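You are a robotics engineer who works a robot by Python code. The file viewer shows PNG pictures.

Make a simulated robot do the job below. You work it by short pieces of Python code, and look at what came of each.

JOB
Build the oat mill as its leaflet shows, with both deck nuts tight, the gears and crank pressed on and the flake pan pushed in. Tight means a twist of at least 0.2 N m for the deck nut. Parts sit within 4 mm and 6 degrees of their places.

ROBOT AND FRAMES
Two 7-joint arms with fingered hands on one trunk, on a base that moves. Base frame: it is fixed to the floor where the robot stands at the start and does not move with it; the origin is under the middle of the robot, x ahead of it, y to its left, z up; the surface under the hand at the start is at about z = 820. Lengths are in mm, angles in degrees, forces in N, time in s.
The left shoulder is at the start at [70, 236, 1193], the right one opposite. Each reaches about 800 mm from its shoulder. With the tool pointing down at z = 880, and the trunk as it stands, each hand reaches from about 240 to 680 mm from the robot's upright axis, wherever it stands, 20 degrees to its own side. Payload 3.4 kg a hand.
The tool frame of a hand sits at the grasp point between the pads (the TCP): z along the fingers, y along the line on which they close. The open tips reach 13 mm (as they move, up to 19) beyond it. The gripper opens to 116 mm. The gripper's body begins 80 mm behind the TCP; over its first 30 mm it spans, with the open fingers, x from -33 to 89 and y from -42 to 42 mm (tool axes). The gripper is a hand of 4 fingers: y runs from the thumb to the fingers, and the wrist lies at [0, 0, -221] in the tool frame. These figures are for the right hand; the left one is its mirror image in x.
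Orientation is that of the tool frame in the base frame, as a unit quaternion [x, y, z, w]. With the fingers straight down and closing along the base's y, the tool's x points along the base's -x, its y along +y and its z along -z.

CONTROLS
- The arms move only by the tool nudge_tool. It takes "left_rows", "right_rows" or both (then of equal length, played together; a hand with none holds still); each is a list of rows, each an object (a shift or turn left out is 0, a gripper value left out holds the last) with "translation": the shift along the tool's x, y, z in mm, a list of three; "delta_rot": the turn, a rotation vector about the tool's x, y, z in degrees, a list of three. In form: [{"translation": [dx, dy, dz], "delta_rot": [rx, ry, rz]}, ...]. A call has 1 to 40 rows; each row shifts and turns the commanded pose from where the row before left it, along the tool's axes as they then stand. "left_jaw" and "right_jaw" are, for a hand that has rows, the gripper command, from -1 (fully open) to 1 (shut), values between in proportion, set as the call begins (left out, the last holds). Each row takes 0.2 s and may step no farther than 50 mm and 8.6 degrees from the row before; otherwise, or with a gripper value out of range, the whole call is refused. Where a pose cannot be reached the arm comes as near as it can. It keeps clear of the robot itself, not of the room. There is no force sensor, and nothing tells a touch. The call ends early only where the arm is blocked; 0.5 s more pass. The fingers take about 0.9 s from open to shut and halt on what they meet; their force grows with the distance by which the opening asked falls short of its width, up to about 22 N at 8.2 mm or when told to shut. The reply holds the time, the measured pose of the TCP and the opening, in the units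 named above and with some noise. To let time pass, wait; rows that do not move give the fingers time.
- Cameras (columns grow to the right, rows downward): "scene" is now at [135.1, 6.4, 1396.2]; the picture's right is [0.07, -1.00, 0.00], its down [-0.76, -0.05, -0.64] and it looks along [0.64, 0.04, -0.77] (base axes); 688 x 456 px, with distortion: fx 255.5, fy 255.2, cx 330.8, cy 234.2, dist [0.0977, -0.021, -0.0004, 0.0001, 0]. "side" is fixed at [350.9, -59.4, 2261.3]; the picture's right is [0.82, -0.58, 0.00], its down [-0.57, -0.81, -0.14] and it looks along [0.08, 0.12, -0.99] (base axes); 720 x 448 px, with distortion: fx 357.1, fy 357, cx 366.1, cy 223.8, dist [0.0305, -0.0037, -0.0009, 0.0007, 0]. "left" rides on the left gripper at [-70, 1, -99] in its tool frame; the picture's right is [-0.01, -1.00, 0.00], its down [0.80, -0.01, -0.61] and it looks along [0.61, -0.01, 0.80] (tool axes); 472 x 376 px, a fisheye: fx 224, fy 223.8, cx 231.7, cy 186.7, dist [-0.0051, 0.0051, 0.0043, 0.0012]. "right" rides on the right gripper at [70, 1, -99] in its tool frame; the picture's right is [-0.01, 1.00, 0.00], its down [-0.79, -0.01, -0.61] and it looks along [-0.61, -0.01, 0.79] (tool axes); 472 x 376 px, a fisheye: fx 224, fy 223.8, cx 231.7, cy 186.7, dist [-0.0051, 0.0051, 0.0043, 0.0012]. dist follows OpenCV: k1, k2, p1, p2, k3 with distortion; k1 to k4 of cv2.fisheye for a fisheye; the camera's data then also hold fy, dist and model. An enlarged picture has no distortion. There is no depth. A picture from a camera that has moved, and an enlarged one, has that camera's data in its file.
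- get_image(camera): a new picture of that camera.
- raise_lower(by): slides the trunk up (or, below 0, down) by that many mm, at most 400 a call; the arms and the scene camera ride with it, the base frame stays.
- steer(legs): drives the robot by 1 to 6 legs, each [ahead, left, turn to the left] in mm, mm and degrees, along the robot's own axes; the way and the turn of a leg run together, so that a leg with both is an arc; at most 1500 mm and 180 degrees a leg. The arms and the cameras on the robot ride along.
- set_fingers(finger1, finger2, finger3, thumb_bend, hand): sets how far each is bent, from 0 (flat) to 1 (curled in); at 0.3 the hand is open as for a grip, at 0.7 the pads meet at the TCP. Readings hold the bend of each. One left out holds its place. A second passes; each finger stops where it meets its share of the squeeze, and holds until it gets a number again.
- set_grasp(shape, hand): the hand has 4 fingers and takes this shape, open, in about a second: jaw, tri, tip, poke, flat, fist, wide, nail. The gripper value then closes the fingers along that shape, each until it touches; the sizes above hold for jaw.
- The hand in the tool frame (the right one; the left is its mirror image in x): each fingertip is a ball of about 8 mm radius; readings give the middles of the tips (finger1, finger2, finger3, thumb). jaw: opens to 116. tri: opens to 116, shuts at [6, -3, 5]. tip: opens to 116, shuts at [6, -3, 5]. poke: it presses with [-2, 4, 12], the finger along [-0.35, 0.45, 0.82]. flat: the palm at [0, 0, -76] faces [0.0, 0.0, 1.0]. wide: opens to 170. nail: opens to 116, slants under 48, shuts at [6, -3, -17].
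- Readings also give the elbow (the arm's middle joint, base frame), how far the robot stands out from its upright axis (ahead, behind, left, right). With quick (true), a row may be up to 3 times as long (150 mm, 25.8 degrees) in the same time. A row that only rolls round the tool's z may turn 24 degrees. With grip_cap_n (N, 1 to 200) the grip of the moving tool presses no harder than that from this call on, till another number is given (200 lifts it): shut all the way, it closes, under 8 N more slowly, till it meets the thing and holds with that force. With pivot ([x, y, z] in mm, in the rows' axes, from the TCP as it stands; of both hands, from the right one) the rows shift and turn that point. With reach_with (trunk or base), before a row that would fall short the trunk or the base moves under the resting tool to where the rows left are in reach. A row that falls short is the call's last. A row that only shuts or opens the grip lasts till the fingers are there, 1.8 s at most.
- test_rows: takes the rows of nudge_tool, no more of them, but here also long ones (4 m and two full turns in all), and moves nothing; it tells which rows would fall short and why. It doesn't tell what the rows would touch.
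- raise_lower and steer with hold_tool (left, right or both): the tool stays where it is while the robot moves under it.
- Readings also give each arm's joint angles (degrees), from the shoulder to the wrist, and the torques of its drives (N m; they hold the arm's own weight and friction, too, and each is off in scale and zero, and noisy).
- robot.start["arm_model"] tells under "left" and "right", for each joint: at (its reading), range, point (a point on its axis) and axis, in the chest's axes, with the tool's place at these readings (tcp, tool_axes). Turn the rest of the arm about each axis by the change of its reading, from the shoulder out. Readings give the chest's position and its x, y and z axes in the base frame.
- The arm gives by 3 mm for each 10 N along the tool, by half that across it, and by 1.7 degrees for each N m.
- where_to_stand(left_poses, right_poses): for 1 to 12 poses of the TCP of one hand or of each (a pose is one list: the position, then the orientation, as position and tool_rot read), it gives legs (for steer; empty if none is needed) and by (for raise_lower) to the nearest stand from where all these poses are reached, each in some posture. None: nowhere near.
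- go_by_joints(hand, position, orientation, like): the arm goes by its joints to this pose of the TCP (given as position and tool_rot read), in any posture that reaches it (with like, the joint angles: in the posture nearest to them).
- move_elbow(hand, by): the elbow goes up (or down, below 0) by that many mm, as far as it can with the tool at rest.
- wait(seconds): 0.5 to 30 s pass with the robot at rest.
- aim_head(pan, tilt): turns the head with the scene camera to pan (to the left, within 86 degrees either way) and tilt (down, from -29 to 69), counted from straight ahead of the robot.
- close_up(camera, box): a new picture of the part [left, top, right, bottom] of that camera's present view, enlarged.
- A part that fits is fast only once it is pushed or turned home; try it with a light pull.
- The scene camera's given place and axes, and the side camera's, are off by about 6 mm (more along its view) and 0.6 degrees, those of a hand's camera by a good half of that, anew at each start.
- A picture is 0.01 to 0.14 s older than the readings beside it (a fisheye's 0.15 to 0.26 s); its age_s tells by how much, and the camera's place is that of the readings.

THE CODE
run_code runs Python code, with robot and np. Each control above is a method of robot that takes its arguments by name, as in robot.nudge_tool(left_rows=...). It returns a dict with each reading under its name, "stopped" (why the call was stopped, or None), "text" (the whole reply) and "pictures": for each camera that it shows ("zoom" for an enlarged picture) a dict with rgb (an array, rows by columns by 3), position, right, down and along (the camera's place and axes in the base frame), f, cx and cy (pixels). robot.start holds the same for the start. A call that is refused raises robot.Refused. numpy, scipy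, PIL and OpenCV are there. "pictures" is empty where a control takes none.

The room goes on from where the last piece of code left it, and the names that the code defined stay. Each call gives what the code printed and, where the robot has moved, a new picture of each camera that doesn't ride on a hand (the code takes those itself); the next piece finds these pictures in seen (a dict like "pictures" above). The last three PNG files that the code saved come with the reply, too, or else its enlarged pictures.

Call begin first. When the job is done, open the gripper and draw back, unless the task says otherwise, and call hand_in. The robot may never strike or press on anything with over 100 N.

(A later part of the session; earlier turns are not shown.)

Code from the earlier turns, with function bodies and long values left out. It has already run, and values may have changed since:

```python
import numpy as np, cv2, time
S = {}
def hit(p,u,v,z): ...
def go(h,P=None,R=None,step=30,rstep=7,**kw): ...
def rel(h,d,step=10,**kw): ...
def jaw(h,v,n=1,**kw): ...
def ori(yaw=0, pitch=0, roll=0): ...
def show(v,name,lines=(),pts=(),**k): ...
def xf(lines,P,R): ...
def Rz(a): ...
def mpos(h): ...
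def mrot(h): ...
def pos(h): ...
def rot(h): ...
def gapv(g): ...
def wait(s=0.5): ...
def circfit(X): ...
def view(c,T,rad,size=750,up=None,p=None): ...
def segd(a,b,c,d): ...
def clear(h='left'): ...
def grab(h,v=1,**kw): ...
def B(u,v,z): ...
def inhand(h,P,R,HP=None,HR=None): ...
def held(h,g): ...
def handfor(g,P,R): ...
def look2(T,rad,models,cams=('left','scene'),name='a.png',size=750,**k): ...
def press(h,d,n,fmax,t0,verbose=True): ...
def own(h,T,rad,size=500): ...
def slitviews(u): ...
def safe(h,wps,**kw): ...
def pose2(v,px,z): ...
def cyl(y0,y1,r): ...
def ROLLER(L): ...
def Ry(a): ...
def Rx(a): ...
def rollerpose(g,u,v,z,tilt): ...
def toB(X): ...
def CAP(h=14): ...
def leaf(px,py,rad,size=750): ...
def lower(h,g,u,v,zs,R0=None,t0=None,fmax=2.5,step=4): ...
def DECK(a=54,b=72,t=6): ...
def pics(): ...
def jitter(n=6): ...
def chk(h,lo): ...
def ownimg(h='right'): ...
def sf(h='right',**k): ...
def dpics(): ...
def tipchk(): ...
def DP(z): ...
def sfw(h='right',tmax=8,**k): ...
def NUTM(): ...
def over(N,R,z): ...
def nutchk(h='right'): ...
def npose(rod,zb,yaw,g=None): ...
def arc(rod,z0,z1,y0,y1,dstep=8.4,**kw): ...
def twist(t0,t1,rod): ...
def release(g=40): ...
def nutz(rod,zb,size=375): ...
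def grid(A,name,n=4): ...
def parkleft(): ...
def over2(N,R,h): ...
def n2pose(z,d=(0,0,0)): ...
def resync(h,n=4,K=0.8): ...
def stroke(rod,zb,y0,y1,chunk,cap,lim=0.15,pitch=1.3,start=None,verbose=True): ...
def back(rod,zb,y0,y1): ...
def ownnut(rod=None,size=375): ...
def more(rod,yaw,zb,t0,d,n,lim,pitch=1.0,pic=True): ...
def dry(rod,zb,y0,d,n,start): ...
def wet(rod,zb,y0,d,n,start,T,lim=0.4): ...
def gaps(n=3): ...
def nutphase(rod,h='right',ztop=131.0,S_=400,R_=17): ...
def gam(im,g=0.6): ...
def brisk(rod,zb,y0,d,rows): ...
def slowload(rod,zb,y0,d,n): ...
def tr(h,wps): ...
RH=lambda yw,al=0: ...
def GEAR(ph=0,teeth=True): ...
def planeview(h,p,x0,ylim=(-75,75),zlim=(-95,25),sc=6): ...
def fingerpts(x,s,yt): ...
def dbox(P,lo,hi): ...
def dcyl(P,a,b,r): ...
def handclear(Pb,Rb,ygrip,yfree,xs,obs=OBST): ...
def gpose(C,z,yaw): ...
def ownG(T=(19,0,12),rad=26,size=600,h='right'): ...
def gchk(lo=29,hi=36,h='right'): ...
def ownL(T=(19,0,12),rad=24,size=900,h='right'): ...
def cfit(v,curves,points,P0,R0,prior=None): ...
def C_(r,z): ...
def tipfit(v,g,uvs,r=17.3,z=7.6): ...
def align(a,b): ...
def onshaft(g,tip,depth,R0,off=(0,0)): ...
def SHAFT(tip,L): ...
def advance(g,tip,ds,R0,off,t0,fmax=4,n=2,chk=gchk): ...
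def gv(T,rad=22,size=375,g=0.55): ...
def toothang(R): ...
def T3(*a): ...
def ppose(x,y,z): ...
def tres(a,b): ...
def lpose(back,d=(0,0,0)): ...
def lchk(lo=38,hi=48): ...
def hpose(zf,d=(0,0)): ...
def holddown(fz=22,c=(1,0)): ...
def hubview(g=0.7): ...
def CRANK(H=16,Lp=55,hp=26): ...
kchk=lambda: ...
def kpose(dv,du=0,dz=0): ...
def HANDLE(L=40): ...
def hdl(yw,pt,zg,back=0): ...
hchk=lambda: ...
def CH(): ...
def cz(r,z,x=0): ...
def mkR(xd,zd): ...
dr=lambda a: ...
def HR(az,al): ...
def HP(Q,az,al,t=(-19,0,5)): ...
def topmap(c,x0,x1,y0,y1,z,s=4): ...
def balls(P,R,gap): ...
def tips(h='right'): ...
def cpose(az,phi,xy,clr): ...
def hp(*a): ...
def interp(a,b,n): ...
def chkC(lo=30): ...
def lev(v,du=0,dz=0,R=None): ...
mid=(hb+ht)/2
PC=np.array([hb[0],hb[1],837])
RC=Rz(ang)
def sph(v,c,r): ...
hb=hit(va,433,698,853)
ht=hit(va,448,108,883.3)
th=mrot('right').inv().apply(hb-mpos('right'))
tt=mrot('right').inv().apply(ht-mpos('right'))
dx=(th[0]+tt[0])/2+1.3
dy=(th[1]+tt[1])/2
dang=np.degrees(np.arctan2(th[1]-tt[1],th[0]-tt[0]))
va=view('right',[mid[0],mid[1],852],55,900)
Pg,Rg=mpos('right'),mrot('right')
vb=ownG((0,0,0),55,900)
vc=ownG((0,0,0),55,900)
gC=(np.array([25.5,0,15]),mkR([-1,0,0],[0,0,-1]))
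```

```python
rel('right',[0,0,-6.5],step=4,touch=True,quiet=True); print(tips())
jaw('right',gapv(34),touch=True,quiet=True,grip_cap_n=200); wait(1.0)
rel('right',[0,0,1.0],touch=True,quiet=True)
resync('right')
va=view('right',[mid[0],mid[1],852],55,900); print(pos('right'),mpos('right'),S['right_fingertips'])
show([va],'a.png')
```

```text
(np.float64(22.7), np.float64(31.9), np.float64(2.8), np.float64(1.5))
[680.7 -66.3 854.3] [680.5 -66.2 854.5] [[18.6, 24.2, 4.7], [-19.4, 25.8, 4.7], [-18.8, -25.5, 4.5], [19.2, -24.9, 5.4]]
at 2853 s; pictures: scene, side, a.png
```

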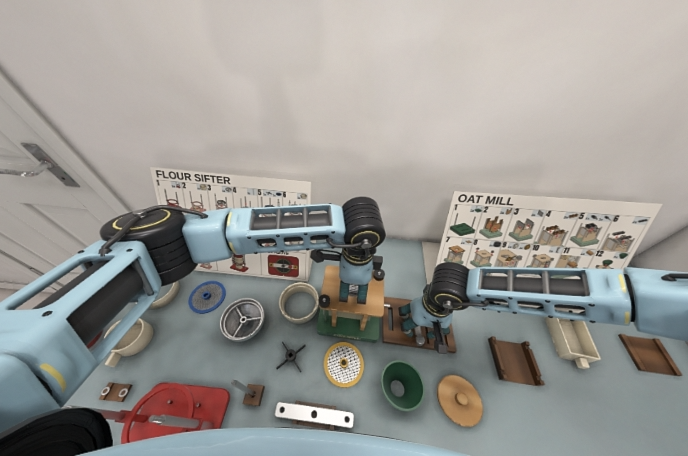

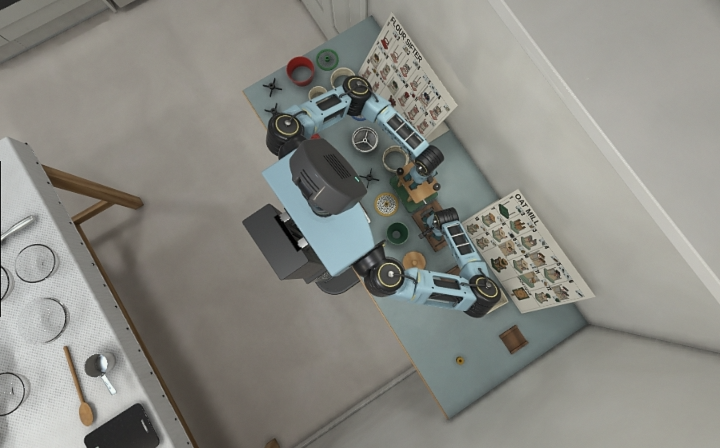

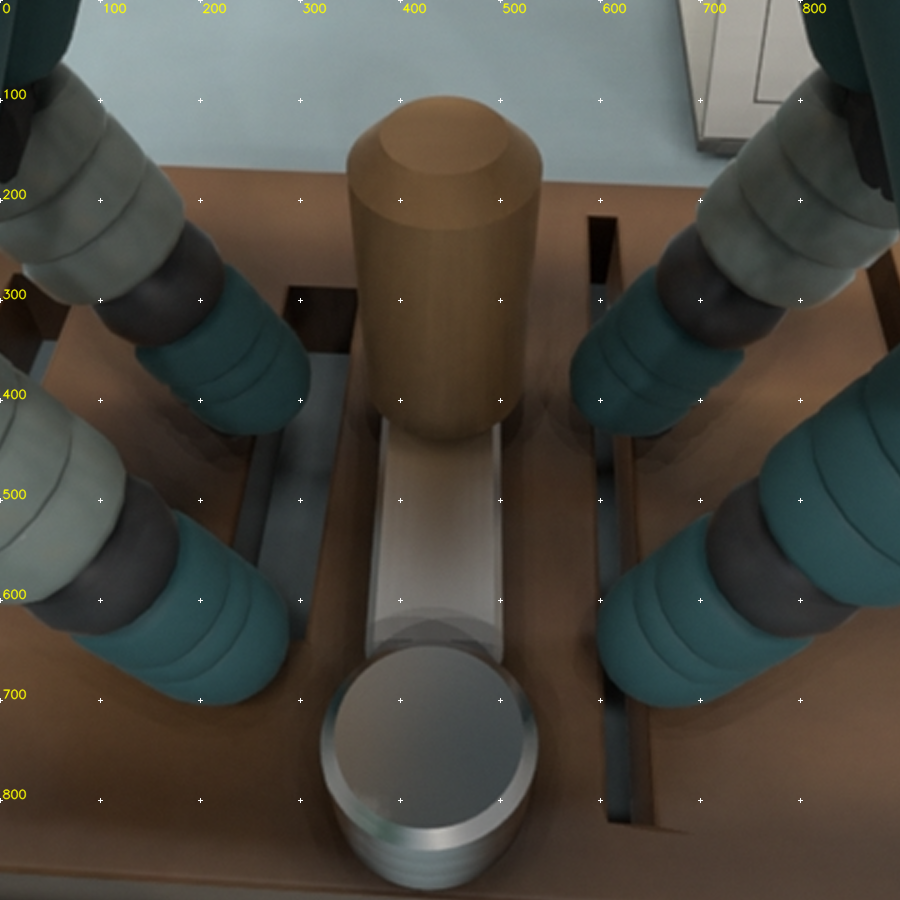

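```python
hb=hit(va,429,736,853); ht=hit(va,444,135,883.3)
th=mrot('right').inv().apply(hb-mpos('right')); tt=mrot('right').inv().apply(ht-mpos('right')); print(th,tt)
dx=(th[0]+tt[0])/2+0.8; dy=(th[1]+tt[1])/2; dang=np.degrees(np.arctan2(th[1]-tt[1],th[0]-tt[0])); print(dx,dy,dang)
P=pos('right')+rot('right').apply([dx,dy,0]); P[2]=852.3
go('right',P,rot('right')*Rz(dang),step=3,touch=True,quiet=True); wait(.6)
jaw('right',gapv(24),touch=True,quiet=True); wait(.6)
va=ownG((0,0,0),55,600); print(mpos('right'))
jaw('right',gapv(14),touch=True,quiet=True); wait(1.0); print(tips(),S['right_finger_gap'],mpos('right'))
rel('right',[6,0,8],step=4,touch=True,quiet=True); print(tips())
vb=ownG((0,0,0),55,600)
for i in range(3): wait(1.5); print(tips(),S['right_fingertips'])
vc=ownG((0,0,0),55,600)
gC=(np.array([27,0,15]),mkR([-1,0,0],[0,0,-1]))
show([vb,vc],'a.png',[xf(CH(),*held('right',gC))])
```

```text
[30.8  0.8  1.6] [-25.1  -0.5 -28.9]
3.6478679675903924 0.14973539030476965 1.269788087137998
[677.5 -65.9 853.1]
(np.float64(16.8), np.float64(35.2), np.float64(-2.7), np.float64(1.5)) 16.8 [678.  -67.3 853.5]
(np.float64(29.9), np.float64(34.2), np.float64(-0.0), np.float64(-0.3))
(np.float64(29.9), np.float64(34.8), np.float64(-0.0), np.float64(0.0)) [[18.9, 14.9, 4.8], [-18.7, 17.4, 4.7], [-18.8, -17.4, 5.3], [18.4, -15.0, 5.1]]
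(np.float64(29.9), np.float64(35.7), np.float64(-0.0), np.float64(-0.7)) [[18.9, 14.9, 4.8], [-19.1, 17.2, 6.1], [-19.4, -18.5, 5.6], [18.4, -15.0, 5.1]]
(np.float64(29.9), np.float64(33.5), np.float64(-0.0), np.float64(-2.1)) [[18.9, 14.9, 4.8], [-19.2, 14.7, 3.8], [-18.5, -18.8, 4.9], [18.4, -15.0, 5.1]]
at 2864 s; pictures: scene, side, a.png
```

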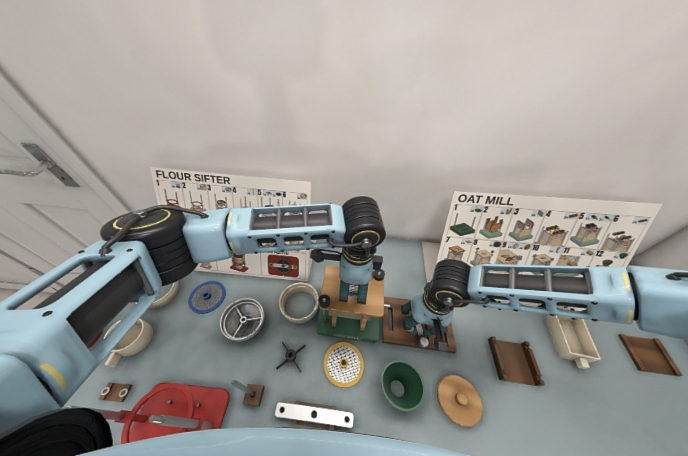

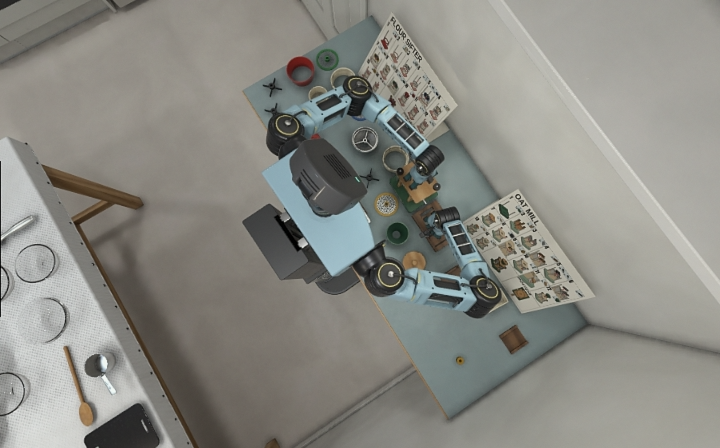

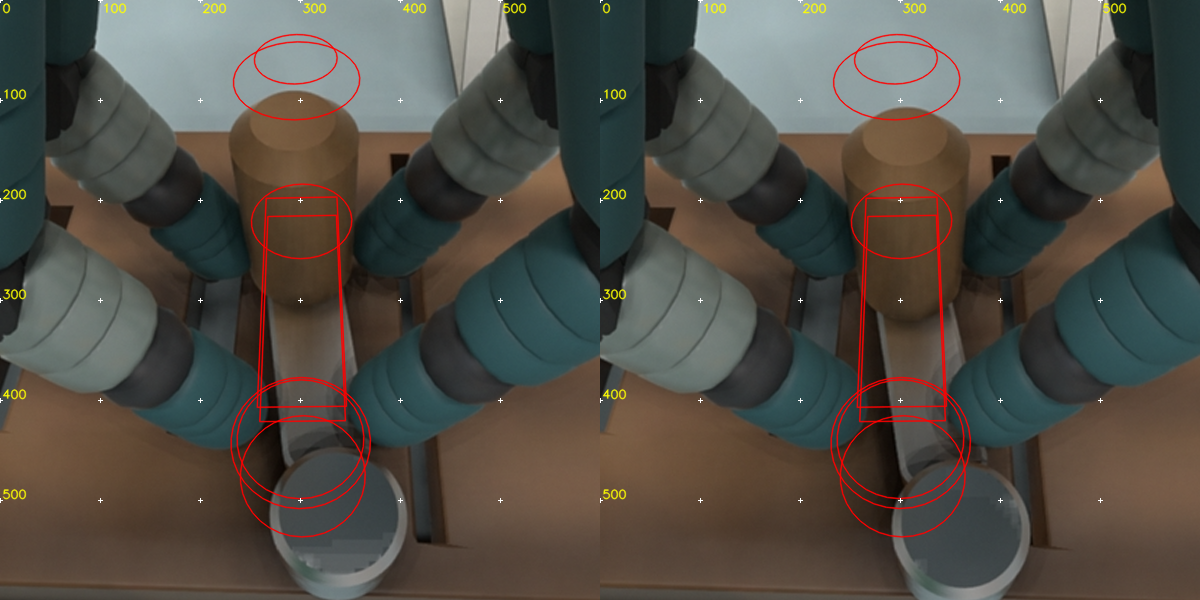

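```python
rel('right',[14,0,-5],step=6,touch=True,quiet=True); print(tips())
rel('right',[0,0,-2],touch=True,quiet=True)
jaw('right',gapv(36),touch=True,quiet=True); wait(1.0)
rel('right',[0,0,45],step=12,quiet=True)
resync('right')
va=view('right',[680,-68,850],62,750); vb=view('scene',[680,-68,850],62,750)
show([va,vb],'a.png')
```

```text
(np.float64(29.9), np.float64(34.9), np.float64(-0.0), np.float64(-1.3))
at 2872 s; pictures: scene, side, a.png
```

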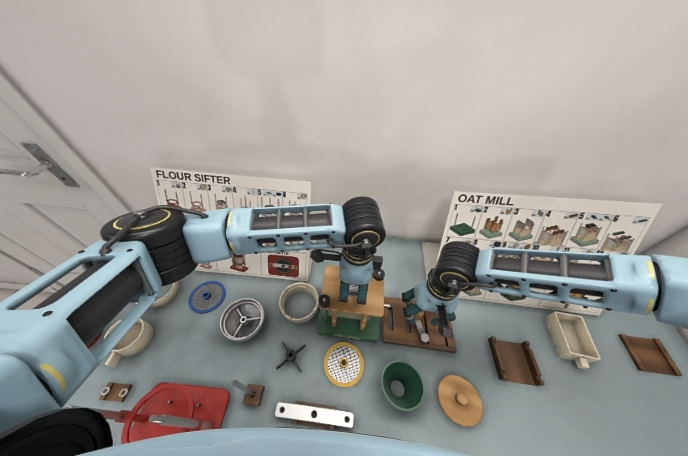

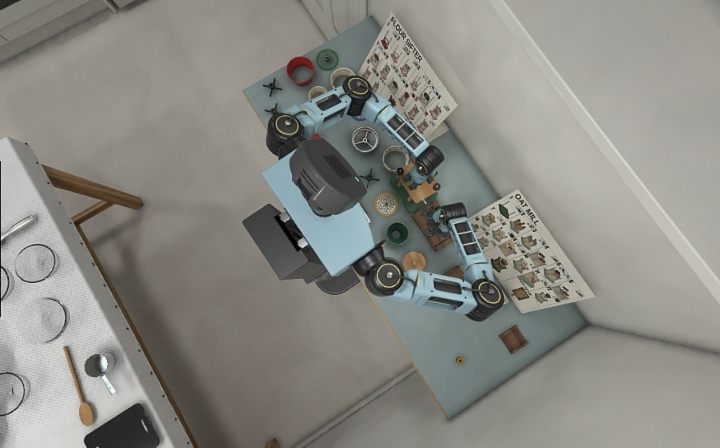

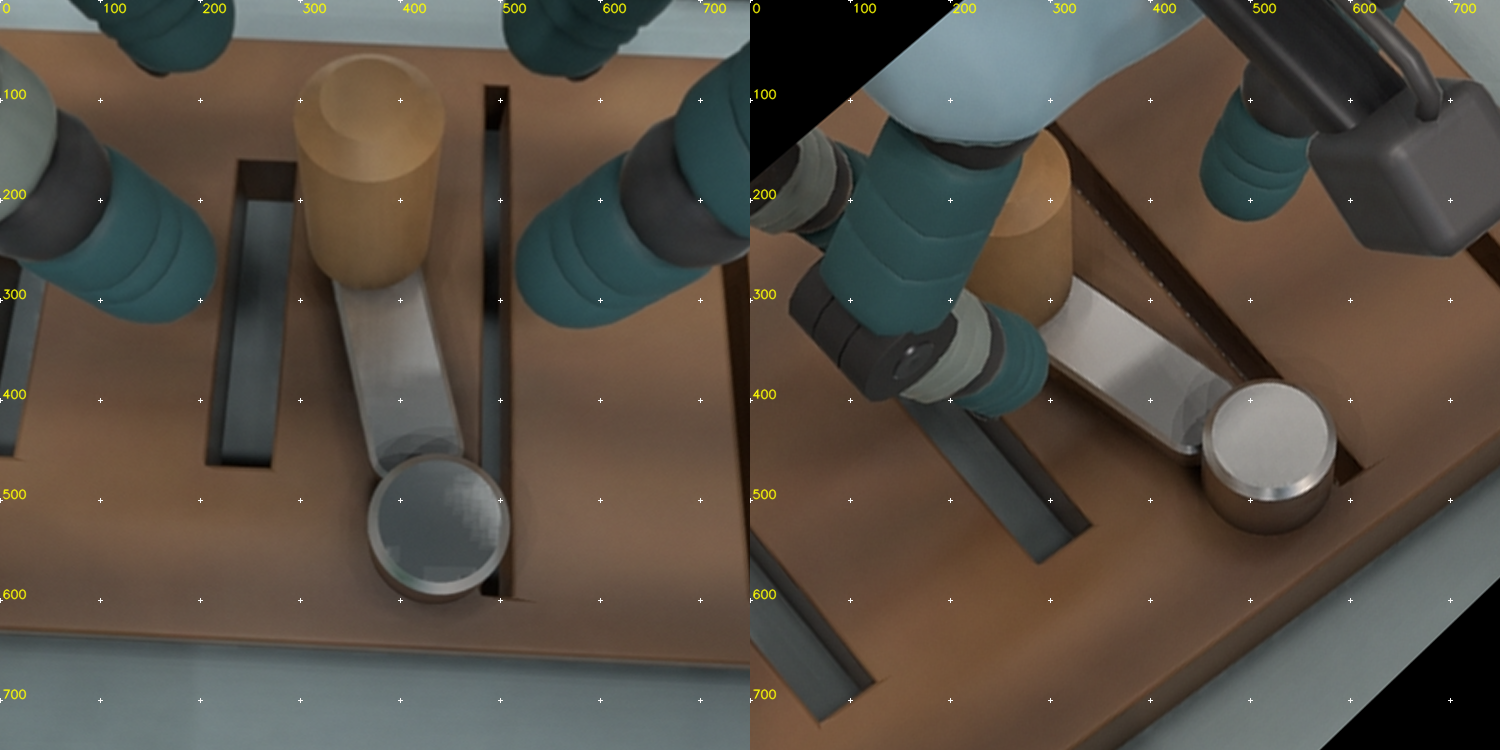

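```python
hb=hit(va,439,518,853); ht=hit(va,371,96,883.3); print(hb,ht,np.linalg.norm((hb-ht)[:2]))
ang=np.degrees(np.arctan2(*(ht-hb)[[1,0]])); RG=ori(ang,0); print(ang)
def hubpose(hb,z): 
    P=np.array([hb[0],hb[1],z])-RG.apply([-19,0,0]); return P,RG
safe('right',[hubpose(hb,902),hubpose(hb,868)],step=20,quiet=True)
jaw('right',gapv(32),quiet=True); resync('right')
go('right',*hubpose(hb,858),step=6,quiet=True,touch=True); wait(.5)
va=ownG((-19,0,2),24,750)
BL=[sph(va,mpos('right')+mrot('right').apply(t),8) for t in S['right_fingertips']]
PC=np.array([hb[0],hb[1],837]); RC=Rz(ang)
vb=view('scene',hb,45,750)
show([va,vb],'a.png',[xf(CH(),PC,RC),BL]); print(S['right_joint angles'],mpos('right')-pos('right'))
```

```text
[655.6 -77.8 853. ] [710.3 -67.2 883.3] 55.73471052405528
10.940518549038556
[72.2, 56.6, -120.2, 117.6, -124.4, 57.1, 153.3] [-0.3 -0.6 -1.1]
at 2878 s; pictures: scene, side, a.png
```

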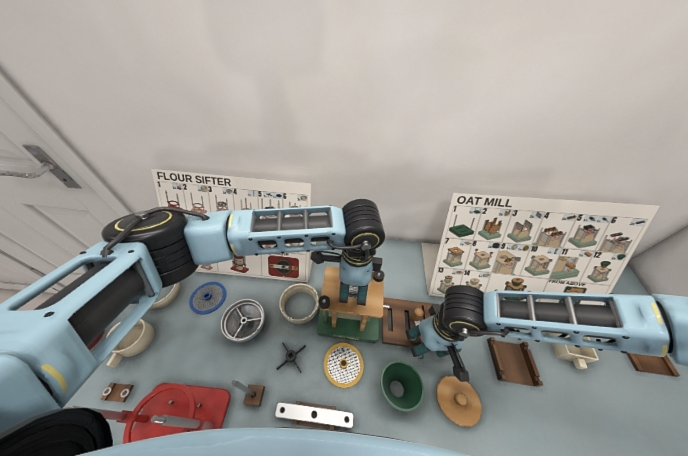

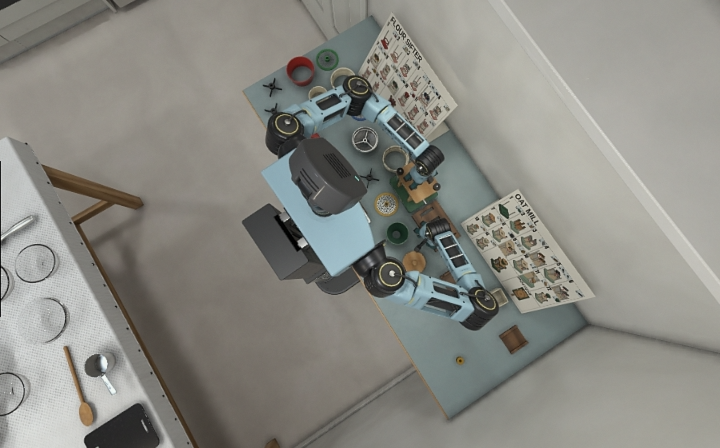

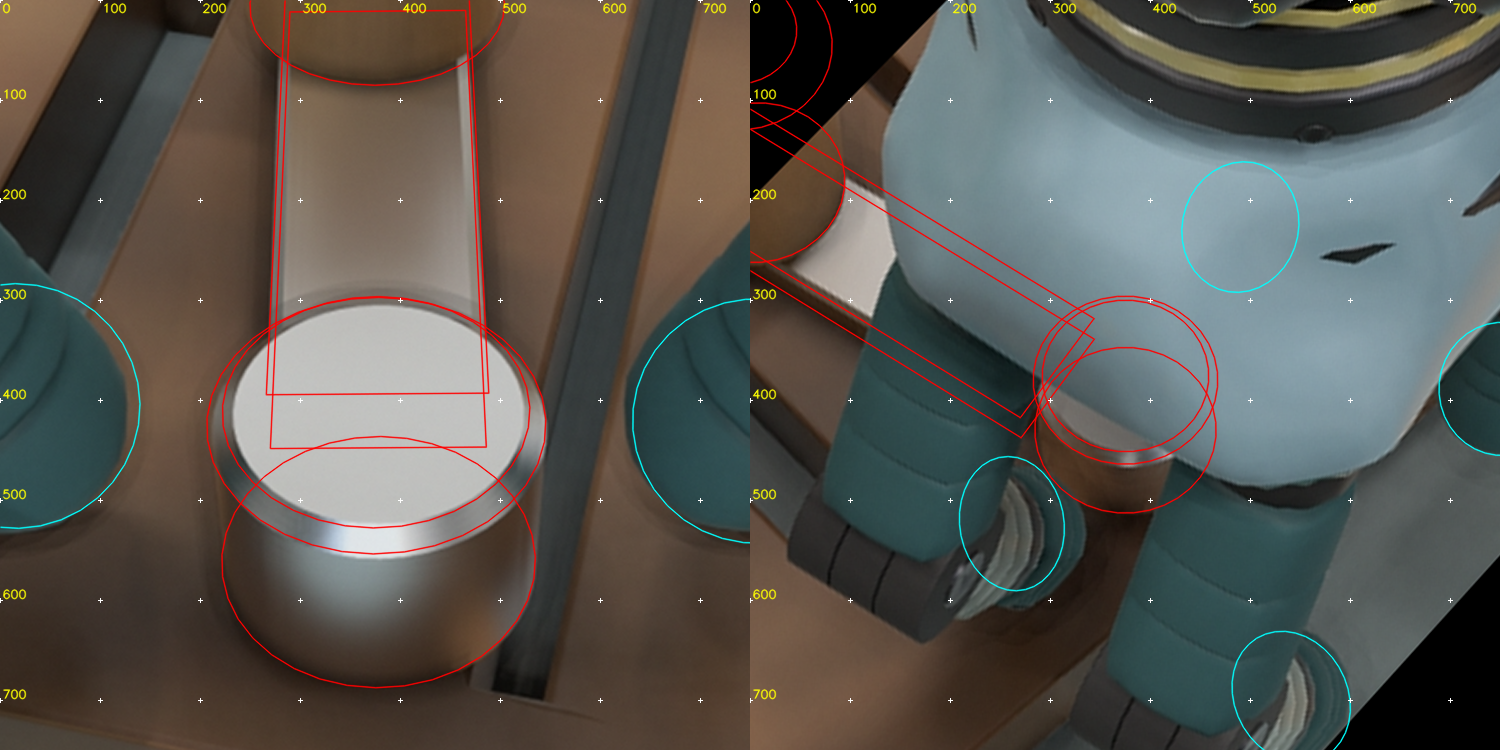

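```python
hb=hit(va,380,414,853); resync('right',n=2)
go('right',*hubpose(hb,852),step=3,quiet=True,touch=True); wait(.5)
va=ownG((-19,0,2),30,600); print(mpos('right')-pos('right'))
gC=inhand('right',np.array([hb[0],hb[1],837]),RC,mpos('right'),mrot('right')); print(gC[0])
show([va],'b.png',[xf(CH(),mpos('right')+mrot('right').apply(gC[0]),RC)])
grab('right',grip_cap_n=12); print(tips())
rel('right',[3,0,9],step=5,touch=True,quiet=True); print(tips())
vb=ownG((-35,0,0),48,750)
wait(2); print(tips(),S['right_fingertips'])
vc=ownG((-35,0,0),48,750)
show([vb,vc],'a.png',[xf(CH(),*held('right',gC))])
```

```text
[-0.9  0.6 -0.4]
[-19.8  -0.8  14.6]
gap 0.0 [[19.3, 4.0, 4.6], [-19.3, 8.9, 2.6], [-20.1, -0.8, 1.1], [18.9, -3.3, 4.1]] meas-p [-0.9  0.8 -0.4]
(np.float64(7.3), np.float64(9.7), np.float64(0.4), np.float64(4.0))
(np.float64(6.5), np.float64(7.7), np.float64(0.8), np.float64(5.0))
(np.float64(6.5), np.float64(7.7), np.float64(0.8), np.float64(5.0)) [[19.3, 4.0, 4.6], [-19.3, 8.9, 2.6], [-19.2, 1.2, 0.0], [19.2, -2.5, 3.5]]
at 2886 s; pictures: scene, side, b.png, a.png
```

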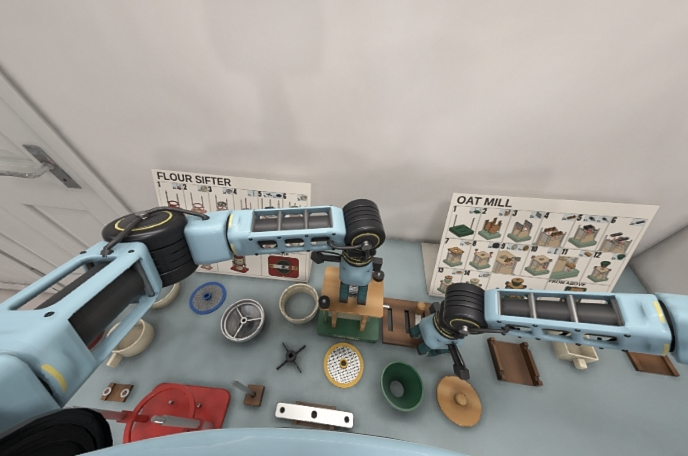

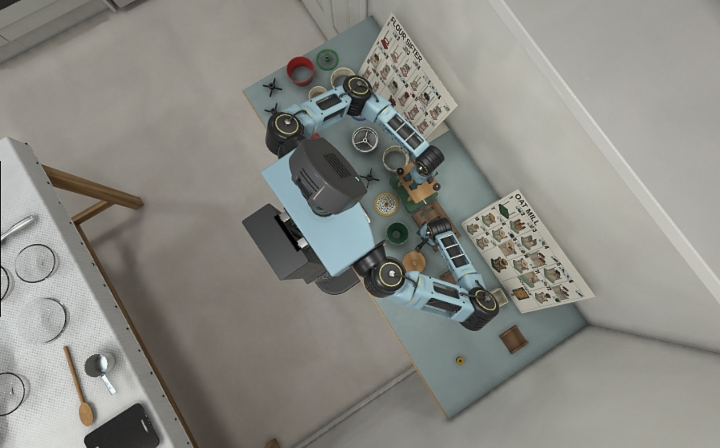

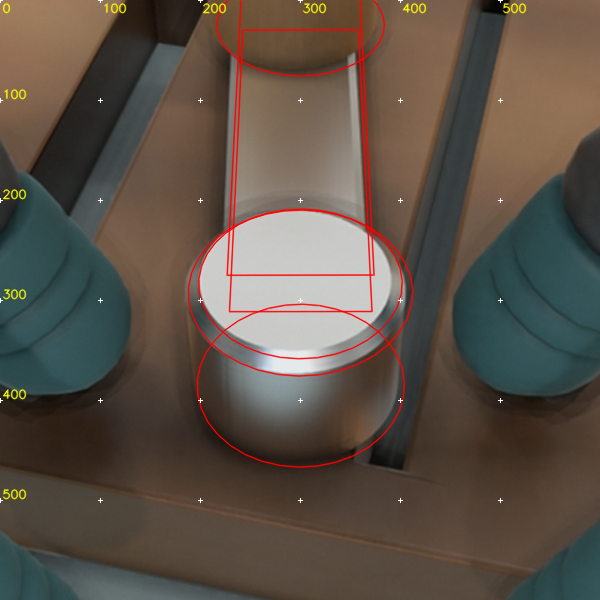

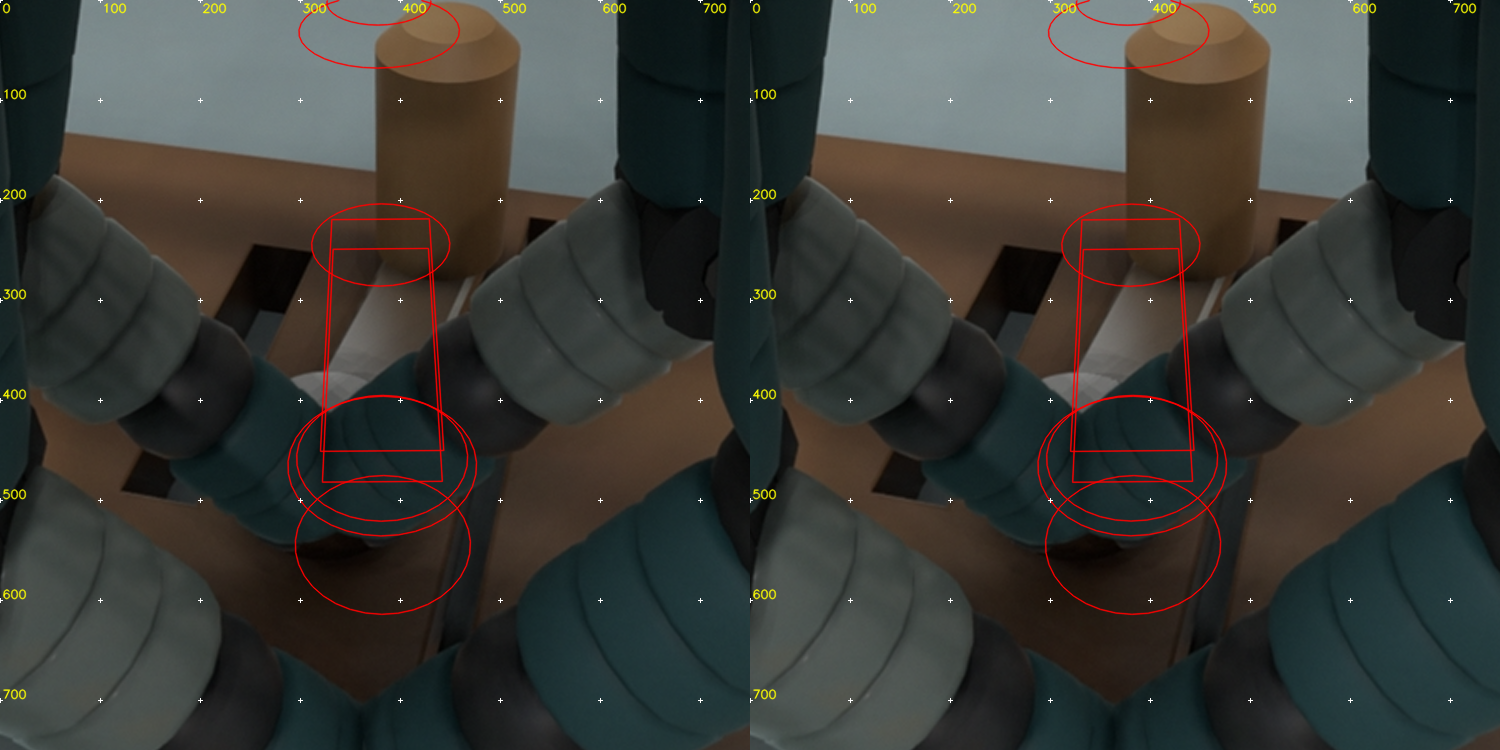

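```python
jaw('right',gapv(36),touch=True,quiet=True); wait(.6)
rel('right',[0,0,35],step=12,quiet=True)
import linecache
ks=sorted([k for k in linecache.cache if k.startswith('code')],key=lambda s:int(s[4:]))
print(ks[0],ks[-1],len(ks))
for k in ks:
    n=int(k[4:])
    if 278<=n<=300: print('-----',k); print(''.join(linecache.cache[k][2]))
```

```text
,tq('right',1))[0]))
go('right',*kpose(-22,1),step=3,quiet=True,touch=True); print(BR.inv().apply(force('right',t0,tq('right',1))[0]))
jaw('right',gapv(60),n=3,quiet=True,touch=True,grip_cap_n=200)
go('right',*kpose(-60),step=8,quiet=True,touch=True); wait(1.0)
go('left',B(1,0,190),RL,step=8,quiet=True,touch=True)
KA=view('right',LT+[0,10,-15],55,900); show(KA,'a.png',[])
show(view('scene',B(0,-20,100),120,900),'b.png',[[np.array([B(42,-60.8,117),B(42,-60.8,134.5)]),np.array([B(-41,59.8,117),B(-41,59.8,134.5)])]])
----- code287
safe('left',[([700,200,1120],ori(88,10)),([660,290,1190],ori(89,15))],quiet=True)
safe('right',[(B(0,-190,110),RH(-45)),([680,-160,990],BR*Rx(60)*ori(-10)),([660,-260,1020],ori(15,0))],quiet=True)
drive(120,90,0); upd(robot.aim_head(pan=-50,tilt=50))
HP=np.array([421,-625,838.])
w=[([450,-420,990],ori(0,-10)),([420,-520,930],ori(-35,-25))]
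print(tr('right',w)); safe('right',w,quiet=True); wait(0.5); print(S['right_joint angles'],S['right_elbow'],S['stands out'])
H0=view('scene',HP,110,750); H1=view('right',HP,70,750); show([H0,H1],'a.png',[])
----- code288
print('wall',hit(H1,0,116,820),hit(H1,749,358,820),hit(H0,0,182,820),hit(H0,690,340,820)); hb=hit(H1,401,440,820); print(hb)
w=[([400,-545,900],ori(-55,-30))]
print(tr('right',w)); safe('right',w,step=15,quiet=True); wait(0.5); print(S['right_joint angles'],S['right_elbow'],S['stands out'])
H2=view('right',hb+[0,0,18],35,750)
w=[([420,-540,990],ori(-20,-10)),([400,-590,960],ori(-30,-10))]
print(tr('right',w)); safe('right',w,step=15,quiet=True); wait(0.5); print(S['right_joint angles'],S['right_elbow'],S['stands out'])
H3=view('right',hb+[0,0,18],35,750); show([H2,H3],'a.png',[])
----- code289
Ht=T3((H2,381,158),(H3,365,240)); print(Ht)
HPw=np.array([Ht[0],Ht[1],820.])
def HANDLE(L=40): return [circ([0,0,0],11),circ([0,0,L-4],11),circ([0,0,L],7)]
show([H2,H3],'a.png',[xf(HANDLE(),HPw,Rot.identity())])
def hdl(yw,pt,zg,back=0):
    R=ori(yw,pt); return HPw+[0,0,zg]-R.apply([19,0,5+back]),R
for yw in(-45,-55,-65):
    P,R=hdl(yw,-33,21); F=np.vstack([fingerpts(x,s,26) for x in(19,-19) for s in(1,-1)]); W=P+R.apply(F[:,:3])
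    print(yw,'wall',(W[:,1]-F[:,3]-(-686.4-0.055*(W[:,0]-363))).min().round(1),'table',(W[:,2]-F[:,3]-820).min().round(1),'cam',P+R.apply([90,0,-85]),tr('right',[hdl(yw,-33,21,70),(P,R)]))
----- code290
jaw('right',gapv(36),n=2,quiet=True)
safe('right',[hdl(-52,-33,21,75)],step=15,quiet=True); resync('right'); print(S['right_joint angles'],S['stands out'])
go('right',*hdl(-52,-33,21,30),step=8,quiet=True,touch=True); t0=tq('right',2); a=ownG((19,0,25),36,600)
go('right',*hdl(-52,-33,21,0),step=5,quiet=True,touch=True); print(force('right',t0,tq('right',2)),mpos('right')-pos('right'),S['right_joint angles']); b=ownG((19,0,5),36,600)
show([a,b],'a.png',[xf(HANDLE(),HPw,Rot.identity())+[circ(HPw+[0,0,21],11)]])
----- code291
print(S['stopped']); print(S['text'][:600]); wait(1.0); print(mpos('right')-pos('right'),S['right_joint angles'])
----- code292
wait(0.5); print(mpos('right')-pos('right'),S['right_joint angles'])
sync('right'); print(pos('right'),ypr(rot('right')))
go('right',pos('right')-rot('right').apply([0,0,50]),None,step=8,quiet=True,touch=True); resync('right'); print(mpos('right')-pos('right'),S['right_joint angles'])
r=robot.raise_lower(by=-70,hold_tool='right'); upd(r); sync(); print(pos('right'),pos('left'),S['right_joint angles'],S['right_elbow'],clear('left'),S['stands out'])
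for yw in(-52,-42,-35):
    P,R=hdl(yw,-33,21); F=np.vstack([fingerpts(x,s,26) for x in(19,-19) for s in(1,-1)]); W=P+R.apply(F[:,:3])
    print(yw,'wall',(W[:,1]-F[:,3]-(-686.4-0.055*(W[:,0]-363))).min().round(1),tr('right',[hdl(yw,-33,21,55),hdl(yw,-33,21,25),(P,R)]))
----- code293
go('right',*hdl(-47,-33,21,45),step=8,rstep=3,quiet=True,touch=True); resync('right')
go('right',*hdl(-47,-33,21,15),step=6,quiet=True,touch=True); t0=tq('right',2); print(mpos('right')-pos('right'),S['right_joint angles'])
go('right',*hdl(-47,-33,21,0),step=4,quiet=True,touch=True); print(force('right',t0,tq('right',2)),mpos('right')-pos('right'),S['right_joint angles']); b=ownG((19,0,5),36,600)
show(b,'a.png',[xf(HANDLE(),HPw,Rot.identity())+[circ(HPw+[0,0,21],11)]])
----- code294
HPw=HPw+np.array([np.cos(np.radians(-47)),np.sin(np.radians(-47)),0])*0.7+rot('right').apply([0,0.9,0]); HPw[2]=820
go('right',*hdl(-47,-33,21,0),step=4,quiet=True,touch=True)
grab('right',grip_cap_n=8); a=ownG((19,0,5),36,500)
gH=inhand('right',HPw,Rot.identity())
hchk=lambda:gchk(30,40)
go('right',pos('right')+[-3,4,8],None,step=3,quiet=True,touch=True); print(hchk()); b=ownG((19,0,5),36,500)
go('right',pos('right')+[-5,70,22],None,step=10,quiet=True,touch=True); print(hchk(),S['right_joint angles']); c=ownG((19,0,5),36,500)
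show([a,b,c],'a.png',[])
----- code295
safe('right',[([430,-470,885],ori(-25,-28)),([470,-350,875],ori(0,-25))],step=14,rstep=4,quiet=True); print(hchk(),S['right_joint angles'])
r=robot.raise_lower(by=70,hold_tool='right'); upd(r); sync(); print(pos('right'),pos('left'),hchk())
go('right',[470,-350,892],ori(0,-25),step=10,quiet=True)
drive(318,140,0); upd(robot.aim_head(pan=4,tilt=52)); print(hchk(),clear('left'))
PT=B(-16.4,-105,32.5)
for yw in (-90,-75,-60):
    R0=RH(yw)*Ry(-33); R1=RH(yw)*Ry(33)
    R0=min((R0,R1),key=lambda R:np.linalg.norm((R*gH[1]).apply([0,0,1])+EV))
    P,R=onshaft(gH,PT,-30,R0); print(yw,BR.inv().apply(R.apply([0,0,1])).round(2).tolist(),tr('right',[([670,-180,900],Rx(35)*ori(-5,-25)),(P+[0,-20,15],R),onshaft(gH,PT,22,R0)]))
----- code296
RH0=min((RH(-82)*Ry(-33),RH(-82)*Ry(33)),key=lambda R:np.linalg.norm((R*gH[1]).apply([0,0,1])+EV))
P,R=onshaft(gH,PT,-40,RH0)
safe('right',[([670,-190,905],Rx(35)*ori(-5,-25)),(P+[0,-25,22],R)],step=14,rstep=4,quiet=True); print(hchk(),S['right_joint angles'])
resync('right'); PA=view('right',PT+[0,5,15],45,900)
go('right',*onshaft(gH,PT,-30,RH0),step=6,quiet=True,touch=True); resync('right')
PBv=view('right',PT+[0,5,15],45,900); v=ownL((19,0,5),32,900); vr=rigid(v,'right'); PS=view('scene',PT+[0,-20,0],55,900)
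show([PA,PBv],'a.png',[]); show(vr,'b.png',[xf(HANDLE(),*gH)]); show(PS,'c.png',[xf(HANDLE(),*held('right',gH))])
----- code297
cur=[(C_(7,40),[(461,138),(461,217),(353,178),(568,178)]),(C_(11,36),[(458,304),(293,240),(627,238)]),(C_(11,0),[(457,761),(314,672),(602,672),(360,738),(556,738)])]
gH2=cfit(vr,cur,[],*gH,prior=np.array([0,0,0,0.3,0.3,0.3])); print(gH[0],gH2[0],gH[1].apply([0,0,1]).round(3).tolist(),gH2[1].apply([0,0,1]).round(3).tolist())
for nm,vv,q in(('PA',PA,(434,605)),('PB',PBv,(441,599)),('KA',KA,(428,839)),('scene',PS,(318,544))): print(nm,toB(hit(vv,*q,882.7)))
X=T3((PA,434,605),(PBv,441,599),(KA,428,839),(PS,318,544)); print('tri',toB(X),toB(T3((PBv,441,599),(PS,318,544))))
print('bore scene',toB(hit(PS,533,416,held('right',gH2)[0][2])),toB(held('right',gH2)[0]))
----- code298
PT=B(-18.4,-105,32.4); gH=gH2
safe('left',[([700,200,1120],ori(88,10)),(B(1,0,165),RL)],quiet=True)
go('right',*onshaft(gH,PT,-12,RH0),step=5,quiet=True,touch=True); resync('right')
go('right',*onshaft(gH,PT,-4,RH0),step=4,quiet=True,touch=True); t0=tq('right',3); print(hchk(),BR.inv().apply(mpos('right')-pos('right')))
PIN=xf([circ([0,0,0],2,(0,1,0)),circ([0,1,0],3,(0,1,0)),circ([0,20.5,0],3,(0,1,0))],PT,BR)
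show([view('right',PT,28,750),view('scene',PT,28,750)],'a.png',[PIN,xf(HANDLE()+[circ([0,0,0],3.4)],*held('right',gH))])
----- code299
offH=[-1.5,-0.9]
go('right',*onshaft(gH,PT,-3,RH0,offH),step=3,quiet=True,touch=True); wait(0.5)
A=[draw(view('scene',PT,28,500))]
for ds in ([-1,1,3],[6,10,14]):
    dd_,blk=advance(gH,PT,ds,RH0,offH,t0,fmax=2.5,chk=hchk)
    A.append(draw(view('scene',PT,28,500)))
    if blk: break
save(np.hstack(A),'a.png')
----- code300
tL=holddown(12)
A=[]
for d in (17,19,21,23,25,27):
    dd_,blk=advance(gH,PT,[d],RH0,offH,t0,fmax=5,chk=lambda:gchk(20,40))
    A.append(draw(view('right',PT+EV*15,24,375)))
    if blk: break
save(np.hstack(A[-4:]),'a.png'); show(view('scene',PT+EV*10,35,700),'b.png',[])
at 2889 s; pictures: scene, side
```

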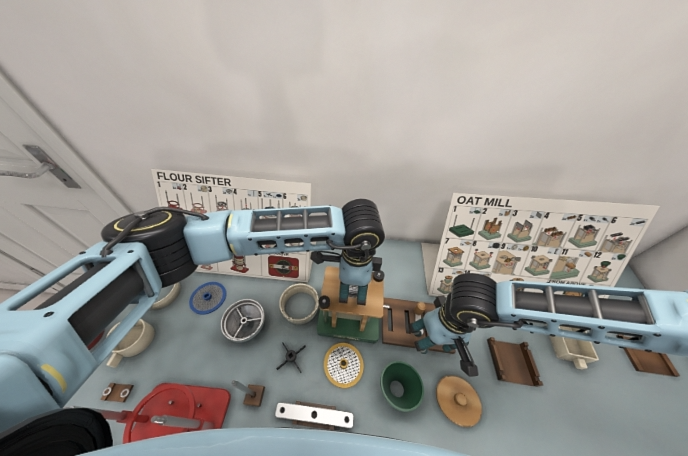

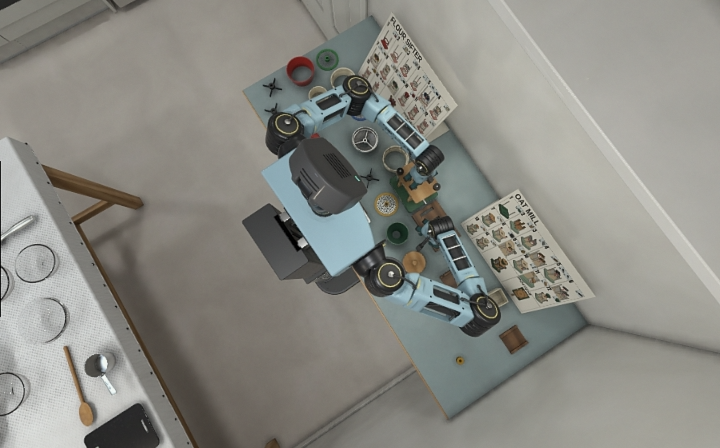

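```python
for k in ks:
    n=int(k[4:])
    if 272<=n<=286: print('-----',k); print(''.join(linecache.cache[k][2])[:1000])
va=view('right',[690,-70,850],62,750); vb=view('side',[690,-70,850],62,750)
show([va,vb],'a.png')
```

```text
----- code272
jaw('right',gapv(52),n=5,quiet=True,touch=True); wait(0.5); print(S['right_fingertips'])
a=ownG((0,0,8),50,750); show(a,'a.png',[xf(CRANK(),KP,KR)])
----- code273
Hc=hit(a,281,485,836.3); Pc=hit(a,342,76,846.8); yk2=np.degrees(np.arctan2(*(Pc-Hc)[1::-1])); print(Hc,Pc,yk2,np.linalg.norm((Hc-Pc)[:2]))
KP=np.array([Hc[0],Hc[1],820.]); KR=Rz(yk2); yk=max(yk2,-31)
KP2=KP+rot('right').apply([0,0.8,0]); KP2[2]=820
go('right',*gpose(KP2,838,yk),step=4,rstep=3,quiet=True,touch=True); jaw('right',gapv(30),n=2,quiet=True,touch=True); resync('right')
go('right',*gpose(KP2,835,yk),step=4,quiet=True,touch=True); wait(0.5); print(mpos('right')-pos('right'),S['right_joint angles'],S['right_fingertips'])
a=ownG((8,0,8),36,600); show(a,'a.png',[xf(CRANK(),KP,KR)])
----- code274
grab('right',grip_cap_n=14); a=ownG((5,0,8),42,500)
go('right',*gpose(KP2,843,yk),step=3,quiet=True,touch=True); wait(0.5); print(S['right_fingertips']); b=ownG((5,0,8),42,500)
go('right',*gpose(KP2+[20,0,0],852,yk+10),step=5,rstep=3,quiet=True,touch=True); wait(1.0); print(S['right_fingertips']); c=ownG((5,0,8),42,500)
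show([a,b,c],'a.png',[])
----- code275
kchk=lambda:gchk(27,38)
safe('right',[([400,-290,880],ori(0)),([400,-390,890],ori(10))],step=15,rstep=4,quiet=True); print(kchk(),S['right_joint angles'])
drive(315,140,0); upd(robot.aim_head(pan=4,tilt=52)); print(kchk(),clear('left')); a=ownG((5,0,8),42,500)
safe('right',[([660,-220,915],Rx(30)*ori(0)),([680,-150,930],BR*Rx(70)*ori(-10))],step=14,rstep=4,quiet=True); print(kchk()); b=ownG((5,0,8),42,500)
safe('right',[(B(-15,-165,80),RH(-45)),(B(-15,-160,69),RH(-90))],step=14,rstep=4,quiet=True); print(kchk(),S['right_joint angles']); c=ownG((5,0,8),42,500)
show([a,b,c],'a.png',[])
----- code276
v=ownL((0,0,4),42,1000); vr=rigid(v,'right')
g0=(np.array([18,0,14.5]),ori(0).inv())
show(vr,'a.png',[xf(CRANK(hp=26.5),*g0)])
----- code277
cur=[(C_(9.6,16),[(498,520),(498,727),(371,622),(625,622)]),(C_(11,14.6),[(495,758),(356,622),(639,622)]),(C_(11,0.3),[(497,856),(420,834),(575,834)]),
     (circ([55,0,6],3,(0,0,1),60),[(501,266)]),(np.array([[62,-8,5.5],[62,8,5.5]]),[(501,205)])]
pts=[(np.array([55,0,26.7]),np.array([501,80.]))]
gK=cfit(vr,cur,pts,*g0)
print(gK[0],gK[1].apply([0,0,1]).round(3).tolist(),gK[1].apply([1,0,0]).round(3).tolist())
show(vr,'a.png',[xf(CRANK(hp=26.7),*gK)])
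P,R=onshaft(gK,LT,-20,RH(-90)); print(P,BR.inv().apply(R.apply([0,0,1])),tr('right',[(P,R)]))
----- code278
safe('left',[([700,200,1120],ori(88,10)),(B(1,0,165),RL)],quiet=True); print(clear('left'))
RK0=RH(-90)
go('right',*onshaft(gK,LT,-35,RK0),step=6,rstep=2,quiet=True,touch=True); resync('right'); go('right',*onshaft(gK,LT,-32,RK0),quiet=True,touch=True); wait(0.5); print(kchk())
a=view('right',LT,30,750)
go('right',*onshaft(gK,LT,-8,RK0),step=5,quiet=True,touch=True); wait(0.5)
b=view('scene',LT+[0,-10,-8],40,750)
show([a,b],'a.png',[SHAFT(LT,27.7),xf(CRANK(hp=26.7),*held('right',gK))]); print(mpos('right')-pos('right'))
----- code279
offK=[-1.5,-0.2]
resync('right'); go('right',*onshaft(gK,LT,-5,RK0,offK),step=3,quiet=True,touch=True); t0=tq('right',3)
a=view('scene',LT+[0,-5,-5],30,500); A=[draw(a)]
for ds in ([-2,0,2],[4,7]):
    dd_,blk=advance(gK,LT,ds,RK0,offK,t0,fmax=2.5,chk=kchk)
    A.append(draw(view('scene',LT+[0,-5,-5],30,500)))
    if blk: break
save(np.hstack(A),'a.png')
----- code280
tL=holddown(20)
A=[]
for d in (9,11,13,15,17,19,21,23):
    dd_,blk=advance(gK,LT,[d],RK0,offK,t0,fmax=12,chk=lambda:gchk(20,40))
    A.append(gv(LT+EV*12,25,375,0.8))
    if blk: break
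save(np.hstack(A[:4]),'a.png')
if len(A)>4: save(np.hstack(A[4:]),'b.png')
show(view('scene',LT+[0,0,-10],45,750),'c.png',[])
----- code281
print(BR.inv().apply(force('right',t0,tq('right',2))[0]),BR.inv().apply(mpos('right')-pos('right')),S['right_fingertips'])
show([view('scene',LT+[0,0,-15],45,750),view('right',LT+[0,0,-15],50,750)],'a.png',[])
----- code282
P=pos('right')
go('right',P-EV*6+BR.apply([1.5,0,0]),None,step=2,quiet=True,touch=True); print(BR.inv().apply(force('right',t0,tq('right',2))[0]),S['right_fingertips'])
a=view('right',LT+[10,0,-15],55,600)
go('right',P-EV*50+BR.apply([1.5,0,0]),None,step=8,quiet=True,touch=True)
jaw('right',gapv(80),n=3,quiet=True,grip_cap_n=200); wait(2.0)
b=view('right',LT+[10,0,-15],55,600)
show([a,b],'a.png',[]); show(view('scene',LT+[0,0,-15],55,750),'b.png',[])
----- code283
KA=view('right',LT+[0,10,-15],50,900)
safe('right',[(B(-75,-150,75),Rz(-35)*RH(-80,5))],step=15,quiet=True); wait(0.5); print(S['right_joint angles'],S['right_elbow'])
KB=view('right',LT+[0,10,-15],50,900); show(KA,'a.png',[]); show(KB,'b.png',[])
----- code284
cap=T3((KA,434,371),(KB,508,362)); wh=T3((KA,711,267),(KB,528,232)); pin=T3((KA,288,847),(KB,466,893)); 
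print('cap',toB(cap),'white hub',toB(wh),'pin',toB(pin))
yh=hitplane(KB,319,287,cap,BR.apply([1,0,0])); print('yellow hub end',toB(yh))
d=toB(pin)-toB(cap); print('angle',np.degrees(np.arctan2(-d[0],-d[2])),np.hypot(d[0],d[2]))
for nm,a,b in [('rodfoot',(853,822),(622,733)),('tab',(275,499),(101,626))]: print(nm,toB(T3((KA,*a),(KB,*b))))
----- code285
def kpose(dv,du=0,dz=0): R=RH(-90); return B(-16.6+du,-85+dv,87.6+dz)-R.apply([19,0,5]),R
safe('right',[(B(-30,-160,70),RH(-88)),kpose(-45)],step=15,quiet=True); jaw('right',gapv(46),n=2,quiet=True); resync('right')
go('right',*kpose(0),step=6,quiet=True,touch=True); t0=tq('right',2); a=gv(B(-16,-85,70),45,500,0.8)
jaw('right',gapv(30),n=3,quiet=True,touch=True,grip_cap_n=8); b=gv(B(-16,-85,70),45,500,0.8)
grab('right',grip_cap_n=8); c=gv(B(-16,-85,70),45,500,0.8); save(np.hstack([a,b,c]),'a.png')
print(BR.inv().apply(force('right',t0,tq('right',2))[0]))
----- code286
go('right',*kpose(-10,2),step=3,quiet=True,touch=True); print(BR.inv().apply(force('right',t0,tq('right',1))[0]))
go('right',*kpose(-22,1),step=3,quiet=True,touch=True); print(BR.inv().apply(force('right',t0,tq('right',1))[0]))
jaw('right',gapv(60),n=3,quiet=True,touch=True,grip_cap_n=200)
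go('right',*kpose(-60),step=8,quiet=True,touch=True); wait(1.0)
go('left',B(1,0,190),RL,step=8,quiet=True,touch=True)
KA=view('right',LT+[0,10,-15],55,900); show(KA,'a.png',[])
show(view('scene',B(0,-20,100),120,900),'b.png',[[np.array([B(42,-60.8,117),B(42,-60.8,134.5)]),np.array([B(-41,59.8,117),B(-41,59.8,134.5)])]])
at 2889 s; pictures: a.png
```

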